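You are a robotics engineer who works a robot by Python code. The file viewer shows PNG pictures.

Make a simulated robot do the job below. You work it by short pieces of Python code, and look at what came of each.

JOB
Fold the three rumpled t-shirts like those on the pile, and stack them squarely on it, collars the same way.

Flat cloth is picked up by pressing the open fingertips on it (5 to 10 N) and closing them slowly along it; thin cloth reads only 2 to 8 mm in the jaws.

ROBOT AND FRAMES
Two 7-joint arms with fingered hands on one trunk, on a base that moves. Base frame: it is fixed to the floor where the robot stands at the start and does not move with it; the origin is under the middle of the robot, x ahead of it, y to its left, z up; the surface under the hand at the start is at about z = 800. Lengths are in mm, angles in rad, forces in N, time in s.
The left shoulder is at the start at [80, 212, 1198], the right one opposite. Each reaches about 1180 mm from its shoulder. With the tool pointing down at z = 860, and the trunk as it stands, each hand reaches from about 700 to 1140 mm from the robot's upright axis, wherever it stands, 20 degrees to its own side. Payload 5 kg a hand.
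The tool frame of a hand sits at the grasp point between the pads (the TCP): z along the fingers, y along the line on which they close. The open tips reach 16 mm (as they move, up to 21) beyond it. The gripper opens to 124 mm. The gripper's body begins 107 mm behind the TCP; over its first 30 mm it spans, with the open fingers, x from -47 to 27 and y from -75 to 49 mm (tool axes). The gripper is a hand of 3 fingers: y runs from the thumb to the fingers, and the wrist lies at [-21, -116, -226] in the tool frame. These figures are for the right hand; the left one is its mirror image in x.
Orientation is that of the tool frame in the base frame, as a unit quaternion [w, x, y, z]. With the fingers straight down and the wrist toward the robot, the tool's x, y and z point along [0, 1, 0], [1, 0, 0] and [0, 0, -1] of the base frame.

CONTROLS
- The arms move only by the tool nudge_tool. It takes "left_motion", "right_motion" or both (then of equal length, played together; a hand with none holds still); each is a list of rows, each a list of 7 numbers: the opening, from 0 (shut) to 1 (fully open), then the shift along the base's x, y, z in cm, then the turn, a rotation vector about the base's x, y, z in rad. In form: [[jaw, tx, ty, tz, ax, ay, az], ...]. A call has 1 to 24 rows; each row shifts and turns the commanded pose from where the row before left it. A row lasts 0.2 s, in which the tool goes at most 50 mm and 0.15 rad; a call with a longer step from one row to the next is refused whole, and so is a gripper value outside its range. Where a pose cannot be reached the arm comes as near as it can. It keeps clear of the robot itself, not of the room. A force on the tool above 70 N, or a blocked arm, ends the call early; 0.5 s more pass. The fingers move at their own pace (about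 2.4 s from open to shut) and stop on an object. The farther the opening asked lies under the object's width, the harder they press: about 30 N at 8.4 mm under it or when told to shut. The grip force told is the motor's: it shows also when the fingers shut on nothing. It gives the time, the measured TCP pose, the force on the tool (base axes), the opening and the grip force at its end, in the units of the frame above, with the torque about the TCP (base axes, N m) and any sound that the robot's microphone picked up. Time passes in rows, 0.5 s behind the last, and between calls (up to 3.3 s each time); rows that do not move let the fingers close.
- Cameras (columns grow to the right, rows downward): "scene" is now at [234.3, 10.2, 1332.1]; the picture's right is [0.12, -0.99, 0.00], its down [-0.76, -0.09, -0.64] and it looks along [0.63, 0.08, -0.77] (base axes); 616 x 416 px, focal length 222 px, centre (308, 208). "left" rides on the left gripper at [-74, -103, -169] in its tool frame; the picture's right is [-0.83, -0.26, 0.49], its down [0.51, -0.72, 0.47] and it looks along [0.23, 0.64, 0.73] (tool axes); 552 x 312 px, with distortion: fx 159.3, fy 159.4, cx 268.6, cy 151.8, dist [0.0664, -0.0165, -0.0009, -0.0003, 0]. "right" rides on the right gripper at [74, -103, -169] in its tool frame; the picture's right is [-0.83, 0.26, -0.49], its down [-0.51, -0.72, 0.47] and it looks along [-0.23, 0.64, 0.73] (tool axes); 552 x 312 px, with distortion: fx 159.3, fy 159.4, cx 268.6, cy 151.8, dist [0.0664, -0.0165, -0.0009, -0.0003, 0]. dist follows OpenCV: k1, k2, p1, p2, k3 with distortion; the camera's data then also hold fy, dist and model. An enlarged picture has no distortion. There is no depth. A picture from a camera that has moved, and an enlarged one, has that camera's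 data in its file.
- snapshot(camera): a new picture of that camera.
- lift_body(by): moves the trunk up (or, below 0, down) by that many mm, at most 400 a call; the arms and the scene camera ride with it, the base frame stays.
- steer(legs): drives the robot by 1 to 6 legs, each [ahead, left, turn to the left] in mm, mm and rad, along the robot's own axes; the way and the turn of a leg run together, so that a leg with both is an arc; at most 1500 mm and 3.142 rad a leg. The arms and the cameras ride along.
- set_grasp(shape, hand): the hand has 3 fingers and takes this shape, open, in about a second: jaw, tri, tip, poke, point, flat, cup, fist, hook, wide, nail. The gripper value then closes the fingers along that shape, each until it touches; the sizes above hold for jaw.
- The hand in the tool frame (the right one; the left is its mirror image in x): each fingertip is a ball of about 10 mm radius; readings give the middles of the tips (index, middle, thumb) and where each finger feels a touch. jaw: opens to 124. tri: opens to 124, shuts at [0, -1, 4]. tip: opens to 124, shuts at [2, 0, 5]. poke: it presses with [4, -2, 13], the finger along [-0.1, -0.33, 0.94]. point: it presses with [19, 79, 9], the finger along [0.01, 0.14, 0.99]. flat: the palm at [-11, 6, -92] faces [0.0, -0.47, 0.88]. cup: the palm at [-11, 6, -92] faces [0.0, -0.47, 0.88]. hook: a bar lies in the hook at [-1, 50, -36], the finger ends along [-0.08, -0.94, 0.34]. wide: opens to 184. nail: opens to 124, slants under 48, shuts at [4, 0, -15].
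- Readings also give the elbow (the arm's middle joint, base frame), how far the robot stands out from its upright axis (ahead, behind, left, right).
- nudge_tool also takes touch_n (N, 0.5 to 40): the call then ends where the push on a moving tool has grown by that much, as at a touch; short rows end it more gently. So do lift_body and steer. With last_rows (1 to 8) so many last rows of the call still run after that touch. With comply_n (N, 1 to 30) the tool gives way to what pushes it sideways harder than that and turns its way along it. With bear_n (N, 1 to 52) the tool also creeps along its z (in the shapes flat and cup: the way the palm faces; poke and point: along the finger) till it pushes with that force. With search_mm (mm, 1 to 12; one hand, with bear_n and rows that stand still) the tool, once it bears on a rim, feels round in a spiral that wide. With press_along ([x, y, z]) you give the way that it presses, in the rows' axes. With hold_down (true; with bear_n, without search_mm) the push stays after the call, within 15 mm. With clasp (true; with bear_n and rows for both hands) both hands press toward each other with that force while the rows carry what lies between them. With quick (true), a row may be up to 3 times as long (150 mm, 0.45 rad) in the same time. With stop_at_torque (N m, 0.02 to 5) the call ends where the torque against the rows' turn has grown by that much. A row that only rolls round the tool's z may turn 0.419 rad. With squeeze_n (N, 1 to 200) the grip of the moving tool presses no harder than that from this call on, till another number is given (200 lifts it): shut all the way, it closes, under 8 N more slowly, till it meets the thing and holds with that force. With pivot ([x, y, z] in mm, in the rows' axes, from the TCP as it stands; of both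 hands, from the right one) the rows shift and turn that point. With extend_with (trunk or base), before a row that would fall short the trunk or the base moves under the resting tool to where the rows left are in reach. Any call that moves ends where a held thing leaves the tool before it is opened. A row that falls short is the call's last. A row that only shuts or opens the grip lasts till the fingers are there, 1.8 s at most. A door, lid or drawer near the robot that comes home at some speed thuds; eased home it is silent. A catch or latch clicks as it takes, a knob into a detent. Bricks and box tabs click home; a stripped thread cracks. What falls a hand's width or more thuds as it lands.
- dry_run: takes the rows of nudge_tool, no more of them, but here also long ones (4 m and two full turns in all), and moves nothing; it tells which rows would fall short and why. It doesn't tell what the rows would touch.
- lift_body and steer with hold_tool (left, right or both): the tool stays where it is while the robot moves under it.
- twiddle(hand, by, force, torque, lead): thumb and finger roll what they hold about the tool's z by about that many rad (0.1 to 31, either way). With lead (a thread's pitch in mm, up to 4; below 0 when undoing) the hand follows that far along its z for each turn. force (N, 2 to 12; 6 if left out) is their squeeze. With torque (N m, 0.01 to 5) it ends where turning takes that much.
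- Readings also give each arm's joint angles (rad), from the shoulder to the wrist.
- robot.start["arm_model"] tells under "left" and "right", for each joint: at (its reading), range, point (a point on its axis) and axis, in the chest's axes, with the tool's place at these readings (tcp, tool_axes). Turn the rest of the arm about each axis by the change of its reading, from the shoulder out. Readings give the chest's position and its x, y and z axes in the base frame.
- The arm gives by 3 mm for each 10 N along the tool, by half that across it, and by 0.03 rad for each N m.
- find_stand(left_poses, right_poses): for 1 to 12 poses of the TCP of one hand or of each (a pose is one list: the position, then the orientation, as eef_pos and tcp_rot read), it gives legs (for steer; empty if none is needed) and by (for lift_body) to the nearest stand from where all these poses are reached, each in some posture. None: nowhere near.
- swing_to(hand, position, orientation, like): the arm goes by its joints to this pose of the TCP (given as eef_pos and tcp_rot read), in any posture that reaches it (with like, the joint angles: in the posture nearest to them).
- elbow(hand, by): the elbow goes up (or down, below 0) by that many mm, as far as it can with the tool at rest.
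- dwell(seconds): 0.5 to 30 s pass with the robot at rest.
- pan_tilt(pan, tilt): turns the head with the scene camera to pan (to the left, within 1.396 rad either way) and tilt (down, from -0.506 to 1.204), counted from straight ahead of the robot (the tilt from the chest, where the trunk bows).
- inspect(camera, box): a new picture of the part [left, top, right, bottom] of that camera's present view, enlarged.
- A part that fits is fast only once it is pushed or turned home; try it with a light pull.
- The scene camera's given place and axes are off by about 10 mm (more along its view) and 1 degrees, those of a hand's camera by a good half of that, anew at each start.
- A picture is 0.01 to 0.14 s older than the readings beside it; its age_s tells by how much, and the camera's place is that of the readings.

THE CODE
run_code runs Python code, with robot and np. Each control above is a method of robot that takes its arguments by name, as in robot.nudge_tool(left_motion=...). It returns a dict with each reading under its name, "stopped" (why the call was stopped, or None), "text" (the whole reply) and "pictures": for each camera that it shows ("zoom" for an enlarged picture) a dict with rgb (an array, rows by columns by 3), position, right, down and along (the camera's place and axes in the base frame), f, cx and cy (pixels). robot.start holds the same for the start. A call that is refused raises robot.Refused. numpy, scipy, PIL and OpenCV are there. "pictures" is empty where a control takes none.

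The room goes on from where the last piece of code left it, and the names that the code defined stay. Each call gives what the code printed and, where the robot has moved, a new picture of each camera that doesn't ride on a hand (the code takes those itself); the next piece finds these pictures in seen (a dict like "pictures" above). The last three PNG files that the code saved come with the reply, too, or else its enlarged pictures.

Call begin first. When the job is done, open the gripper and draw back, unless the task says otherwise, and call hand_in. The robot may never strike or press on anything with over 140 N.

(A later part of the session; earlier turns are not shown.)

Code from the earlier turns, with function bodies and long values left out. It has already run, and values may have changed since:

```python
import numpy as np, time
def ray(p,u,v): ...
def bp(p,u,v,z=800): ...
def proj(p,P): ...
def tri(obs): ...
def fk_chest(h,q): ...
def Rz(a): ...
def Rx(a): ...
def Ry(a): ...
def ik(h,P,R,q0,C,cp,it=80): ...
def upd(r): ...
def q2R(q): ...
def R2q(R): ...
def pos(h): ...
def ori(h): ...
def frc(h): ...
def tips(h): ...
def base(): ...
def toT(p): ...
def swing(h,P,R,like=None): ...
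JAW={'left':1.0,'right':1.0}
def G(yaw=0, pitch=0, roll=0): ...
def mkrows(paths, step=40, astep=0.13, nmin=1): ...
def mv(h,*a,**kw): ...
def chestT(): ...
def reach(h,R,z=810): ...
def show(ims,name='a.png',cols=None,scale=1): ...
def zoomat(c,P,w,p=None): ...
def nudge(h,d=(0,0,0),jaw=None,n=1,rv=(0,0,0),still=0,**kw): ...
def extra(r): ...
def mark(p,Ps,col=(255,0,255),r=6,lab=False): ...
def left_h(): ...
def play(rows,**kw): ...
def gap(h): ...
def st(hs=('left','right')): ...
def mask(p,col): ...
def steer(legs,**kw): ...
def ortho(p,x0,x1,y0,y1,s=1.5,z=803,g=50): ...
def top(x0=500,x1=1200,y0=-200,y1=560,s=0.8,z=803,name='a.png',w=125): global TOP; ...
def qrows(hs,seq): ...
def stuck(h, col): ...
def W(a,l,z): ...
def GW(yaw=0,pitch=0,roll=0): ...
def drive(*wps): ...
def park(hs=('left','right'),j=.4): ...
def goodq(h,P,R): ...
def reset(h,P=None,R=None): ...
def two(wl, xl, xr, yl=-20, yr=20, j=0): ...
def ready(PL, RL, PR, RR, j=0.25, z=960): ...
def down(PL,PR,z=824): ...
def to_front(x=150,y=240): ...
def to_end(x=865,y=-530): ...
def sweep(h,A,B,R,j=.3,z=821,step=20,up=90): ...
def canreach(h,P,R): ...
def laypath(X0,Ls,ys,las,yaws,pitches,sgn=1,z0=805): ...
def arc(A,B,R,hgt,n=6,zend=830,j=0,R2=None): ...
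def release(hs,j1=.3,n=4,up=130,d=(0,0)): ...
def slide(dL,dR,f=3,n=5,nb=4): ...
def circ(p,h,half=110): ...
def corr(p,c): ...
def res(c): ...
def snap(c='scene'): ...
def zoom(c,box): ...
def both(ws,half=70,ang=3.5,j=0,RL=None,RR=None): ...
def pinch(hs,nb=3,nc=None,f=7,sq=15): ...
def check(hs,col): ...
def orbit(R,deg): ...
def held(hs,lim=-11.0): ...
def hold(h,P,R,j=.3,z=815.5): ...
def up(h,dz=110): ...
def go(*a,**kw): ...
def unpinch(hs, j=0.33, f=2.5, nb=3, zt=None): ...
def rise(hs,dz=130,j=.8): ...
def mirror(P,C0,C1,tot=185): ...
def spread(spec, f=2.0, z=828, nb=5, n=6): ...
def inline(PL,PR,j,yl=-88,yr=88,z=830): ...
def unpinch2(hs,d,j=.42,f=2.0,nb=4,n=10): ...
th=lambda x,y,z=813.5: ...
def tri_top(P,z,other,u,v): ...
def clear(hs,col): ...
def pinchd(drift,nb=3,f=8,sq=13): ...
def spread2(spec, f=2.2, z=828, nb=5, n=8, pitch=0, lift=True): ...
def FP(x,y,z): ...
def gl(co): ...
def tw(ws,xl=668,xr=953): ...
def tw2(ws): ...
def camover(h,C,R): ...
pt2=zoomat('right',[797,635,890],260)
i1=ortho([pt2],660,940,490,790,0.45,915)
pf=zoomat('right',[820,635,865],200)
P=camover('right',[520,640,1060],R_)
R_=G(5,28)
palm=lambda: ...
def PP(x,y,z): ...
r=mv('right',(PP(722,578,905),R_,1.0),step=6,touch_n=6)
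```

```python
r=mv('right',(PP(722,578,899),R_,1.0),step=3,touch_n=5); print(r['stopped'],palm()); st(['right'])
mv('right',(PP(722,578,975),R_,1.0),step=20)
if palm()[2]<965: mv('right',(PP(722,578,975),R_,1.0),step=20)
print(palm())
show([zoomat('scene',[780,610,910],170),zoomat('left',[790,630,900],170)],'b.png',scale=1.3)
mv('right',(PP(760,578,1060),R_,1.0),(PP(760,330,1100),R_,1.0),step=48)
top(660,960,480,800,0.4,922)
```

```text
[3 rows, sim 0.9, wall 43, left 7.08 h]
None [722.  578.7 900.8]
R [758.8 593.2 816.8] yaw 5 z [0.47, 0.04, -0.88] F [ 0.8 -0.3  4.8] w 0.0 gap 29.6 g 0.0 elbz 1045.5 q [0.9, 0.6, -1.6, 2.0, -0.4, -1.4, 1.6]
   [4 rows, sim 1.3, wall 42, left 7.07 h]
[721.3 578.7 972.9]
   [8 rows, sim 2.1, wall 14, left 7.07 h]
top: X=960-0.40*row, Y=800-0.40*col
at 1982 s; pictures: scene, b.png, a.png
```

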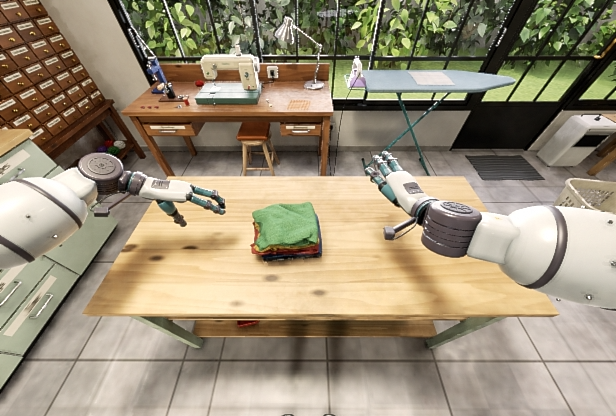

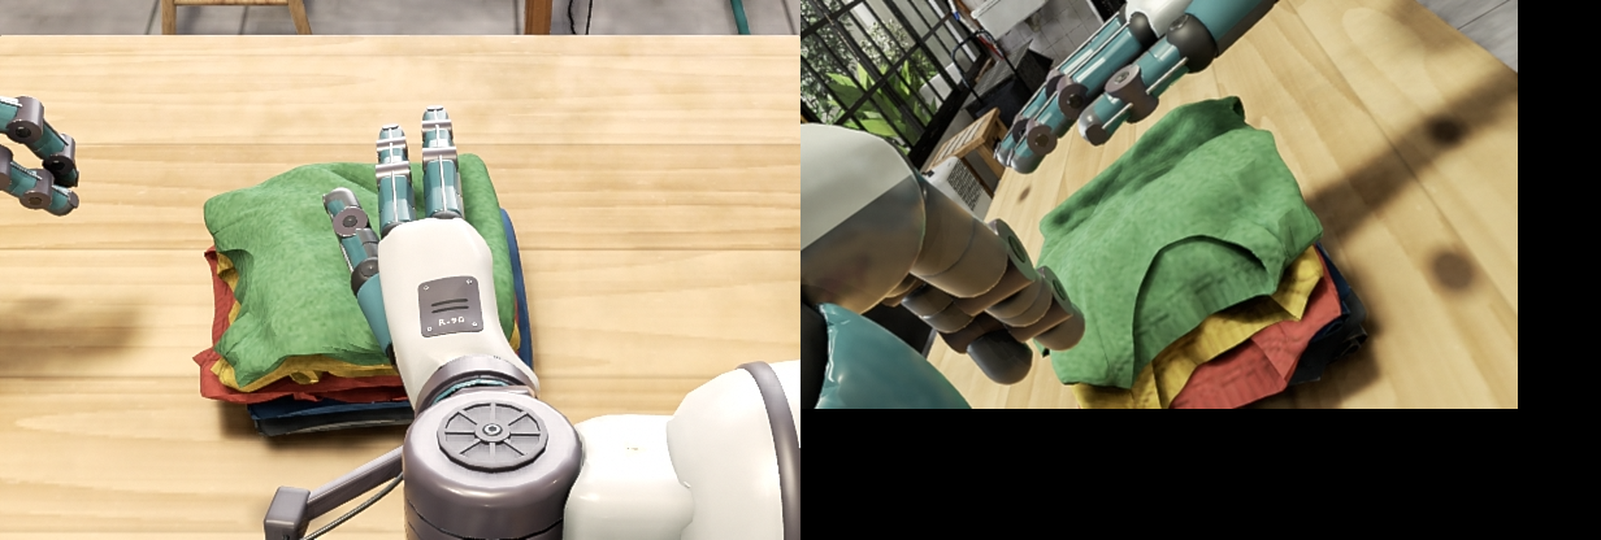

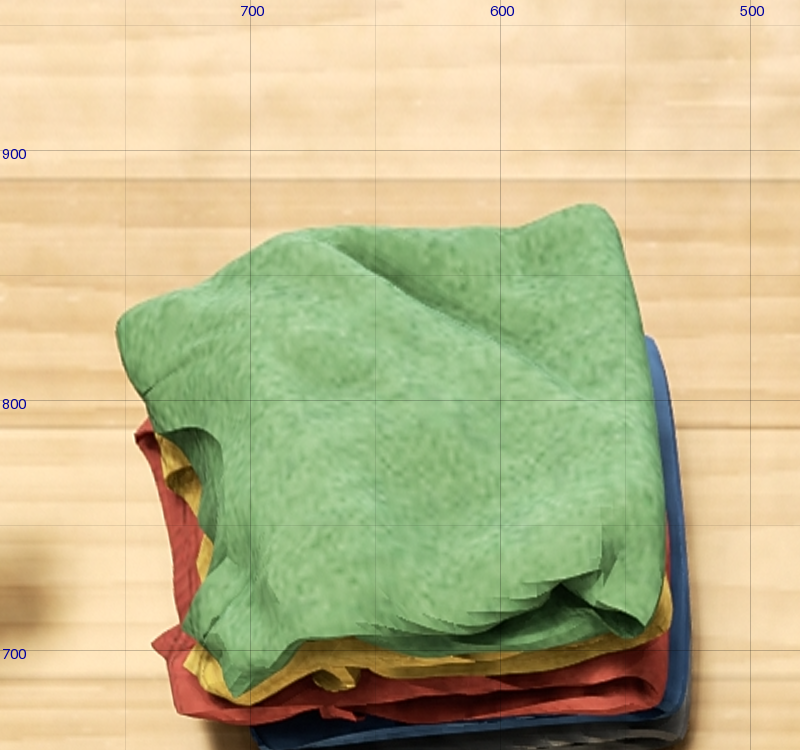

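```python
go(L=([760,1000,1100],G(-30),.8),R=(PP(722,630,1040),R_,1.0),step=48)
mv('right',(PP(718,632,960),R_,1.0),step=30)
r=mv('right',(PP(718,632,902),R_,1.0),step=6,touch_n=7); print(r['stopped'],palm()); st(['right'])
mv('right',(PP(718,632,985),R_,1.0),step=20)
if palm()[2]<975: mv('right',(PP(718,632,985),R_,1.0),step=20)
mv('right',(PP(750,600,1070),R_,1.0),(PP(740,300,1150),R_,1.0),step=48)
r=upd(robot.set_grasp(shape='jaw',hand='right')); extra(r); JAW['right']=1.0
top(660,960,480,800,0.4,915)
go(L=([790,900,930],G(-80,18),.95),R=([780,360,930],G(80,18),.95),step=48); st()
ps=zoomat('scene',[800,640,880],100); pl=zoomat('left',[795,650,870],150); pr=zoomat('right',[800,620,870],150)
show([ps,pl,pr],'b.png',cols=2,scale=1.4)
```

```text
[8 rows, sim 2.2, wall 3, left 7.06 h]
   [3 rows, sim 1.1, wall 2, left 7.06 h]
   [10 rows, sim 2.7, wall 64, left 7.04 h]
None [717.3 632.5 902.4]
R [754.1 646.6 818.3] yaw 5 z [0.47, 0.04, -0.88] F [0.1 1.1 3.9] w 119.0 gap 29.9 g 0.1 elbz 1031.8 q [1.0, 0.5, -1.6, 2.0, -0.4, -1.4, 1.6]
   [5 rows, sim 1.4, wall 42, left 7.03 h]
   [10 rows, sim 2.5, wall 6, left 7.03 h]
top: X=960-0.40*row, Y=800-0.40*col
   [11 rows, sim 3.4, wall 4, left 7.02 h]
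L [791.  901.5 930.3] yaw -80 z [0.06, -0.3, -0.95] F [-0.2 -0.1  0.7] w 113.9 gap 118.7 g 0.0 elbz 1170.8 q [0.8, 1.1, -0.7, 1.6, 2.1, -1.1, -1.4]
R [780.9 359.5 931. ] yaw 80 z [0.05, 0.31, -0.95] F [-0.4 -0.1 -0.5] w 116.7 gap 117.9 g 0.0 elbz 1271.5 q [1.4, 1.1, -1.6, 1.8, 2.3, -0.7, -1.3]
at 1996 s; pictures: scene, a.png, b.png
```

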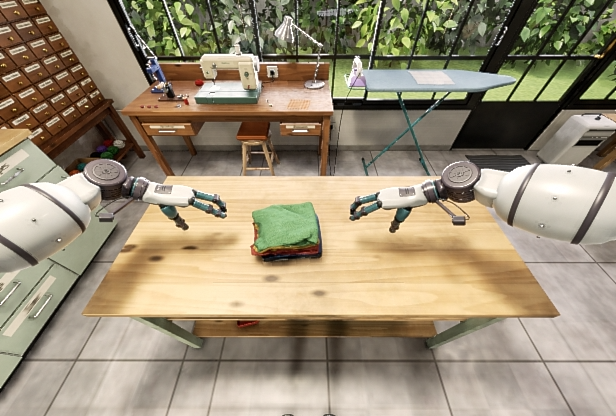

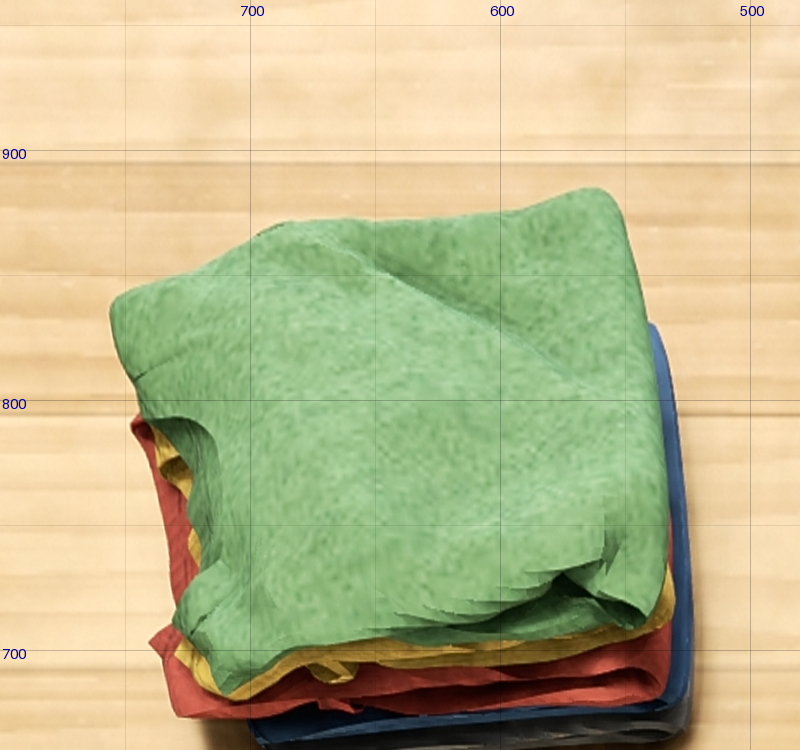

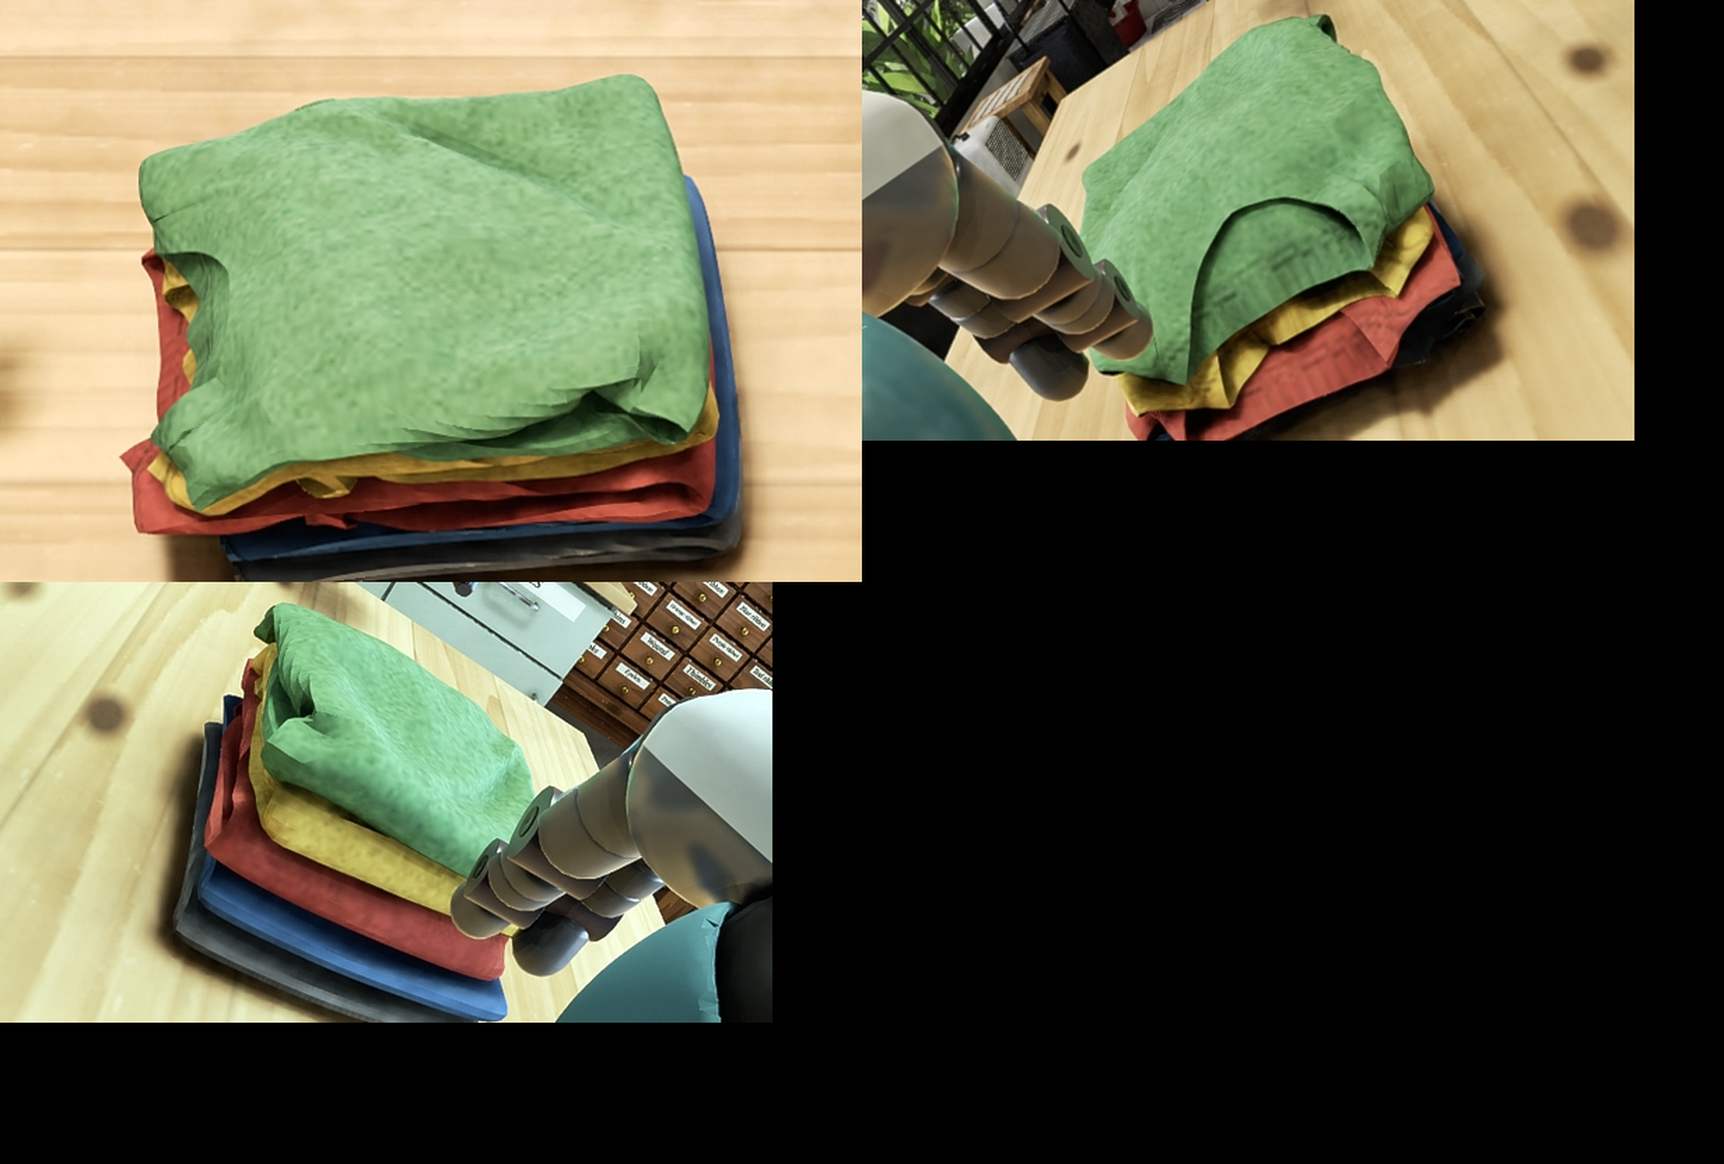

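```python
for n,a_,b_ in [('grey fold near',(737,552),(178,930)),('blue fold near',(728,505),(200,888)),('red fold near',(708,503),(208,848)),('yellow fold near',(716,437),(268,838)),('green fold near',(690,432),(266,758))]:
    print(n,tri([(ps,a_[0]/1.4,a_[1]/1.4),(pr,b_[0]/1.4,(b_[1]-582.4)/1.4)]))
go(L=([720,960,1100],G(-35),1.0),R=([720,180,1100],G(35),1.0),step=48)
park(j=1.0); drive((60,600,0))
a0=zoomat('scene',[800,635,870],80)
upd(robot.dwell(seconds=5)); st()
a1=zoomat('scene',[800,635,870],80)
print(np.abs(a0['rgb'].astype(int)-a1['rgb']).mean())
show([a1],scale=1.6)
top(660,960,480,800,0.5,830,name='b.png')
```

```text
grey fold near (array([724.5, 520. , 811.7]), [2.2, 2.2])
blue fold near (array([726.8, 523.6, 837.7]), [1.3, 1.3])
red fold near (array([721.2, 532.3, 851.7]), [0.1, 0.1])
yellow fold near (array([739.6, 529.4, 871. ]), [1.0, 1.0])
green fold near (array([723.9, 540.2, 899.1]), [0.6, 0.6])
   [7 rows, sim 2.2, wall 2, left 7.02 h]
   [3 rows, sim 1.1, wall 1, left 7.02 h]
   [steer sim 1.9 wall 2] [ 58.1 596.3   0.3]
L [ 597.2 1032.5 1201.9] yaw -30 z [0.0, 0.0, -1.0] F [0.4 0.4 0.5] w 114.7 gap 123.3 g 0.0 elbz 1372.6 q [0.9, 1.6, -0.6, 2.1, 1.7, -1.0, -0.0]
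R [ 603.9  171.2 1197.7] yaw 31 z [0.0, 0.0, -1.0] F [-0.1 -0.2  0.6] w 117.7 gap 119.7 g 0.0 elbz 1363.1 q [1.9, 1.6, -1.5, 2.1, 1.7, -1.1, -0.0]
3.449282488344988
top: X=960-0.50*row, Y=800-0.50*col
at 2007 s; pictures: scene, a.png, b.png
```

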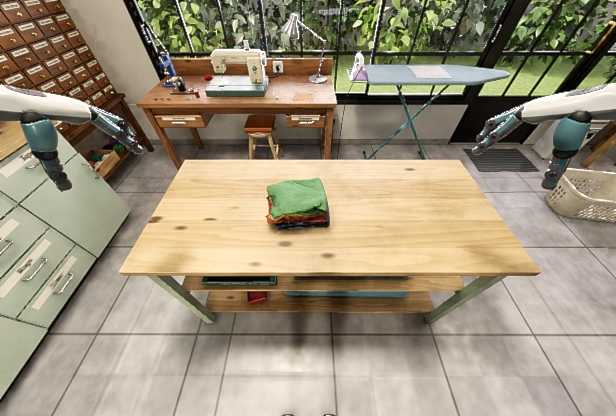

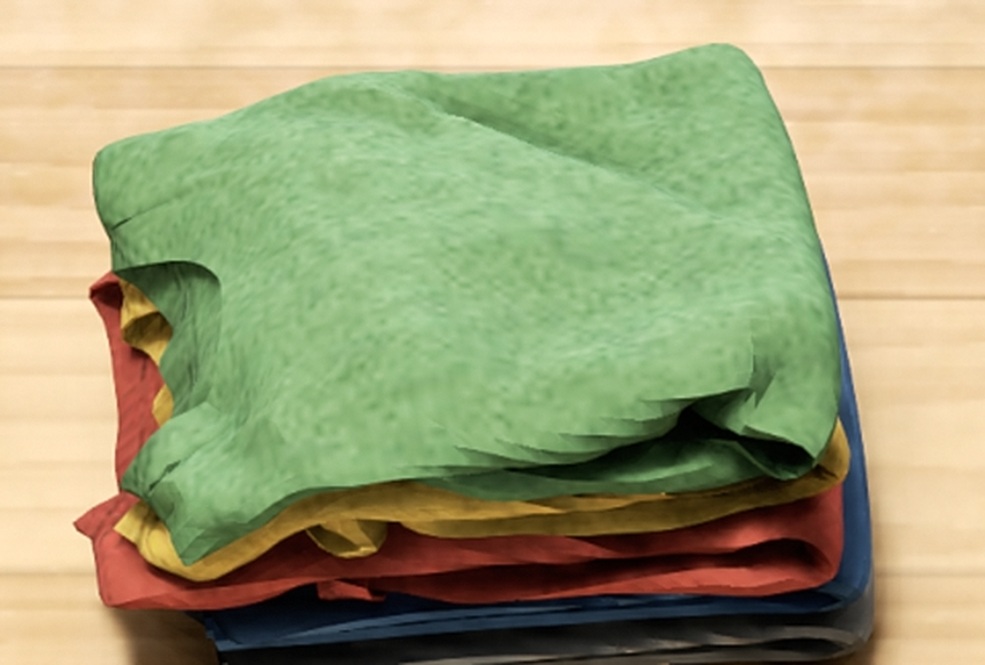

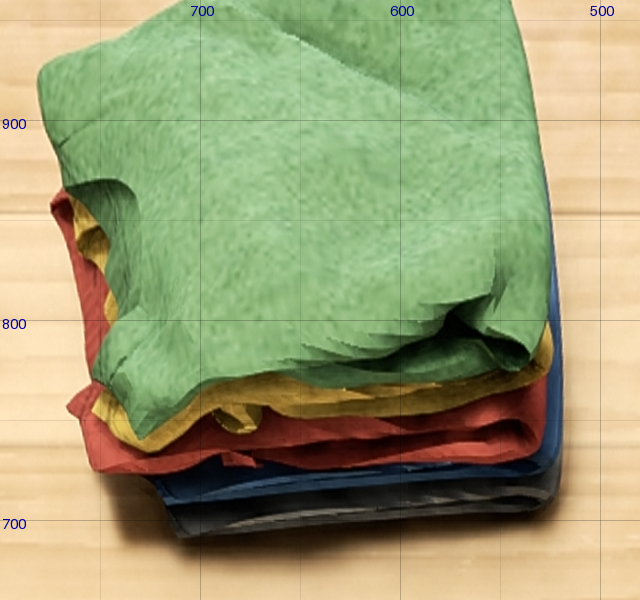

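Request:
hand_in()

```text
Handed in.
```

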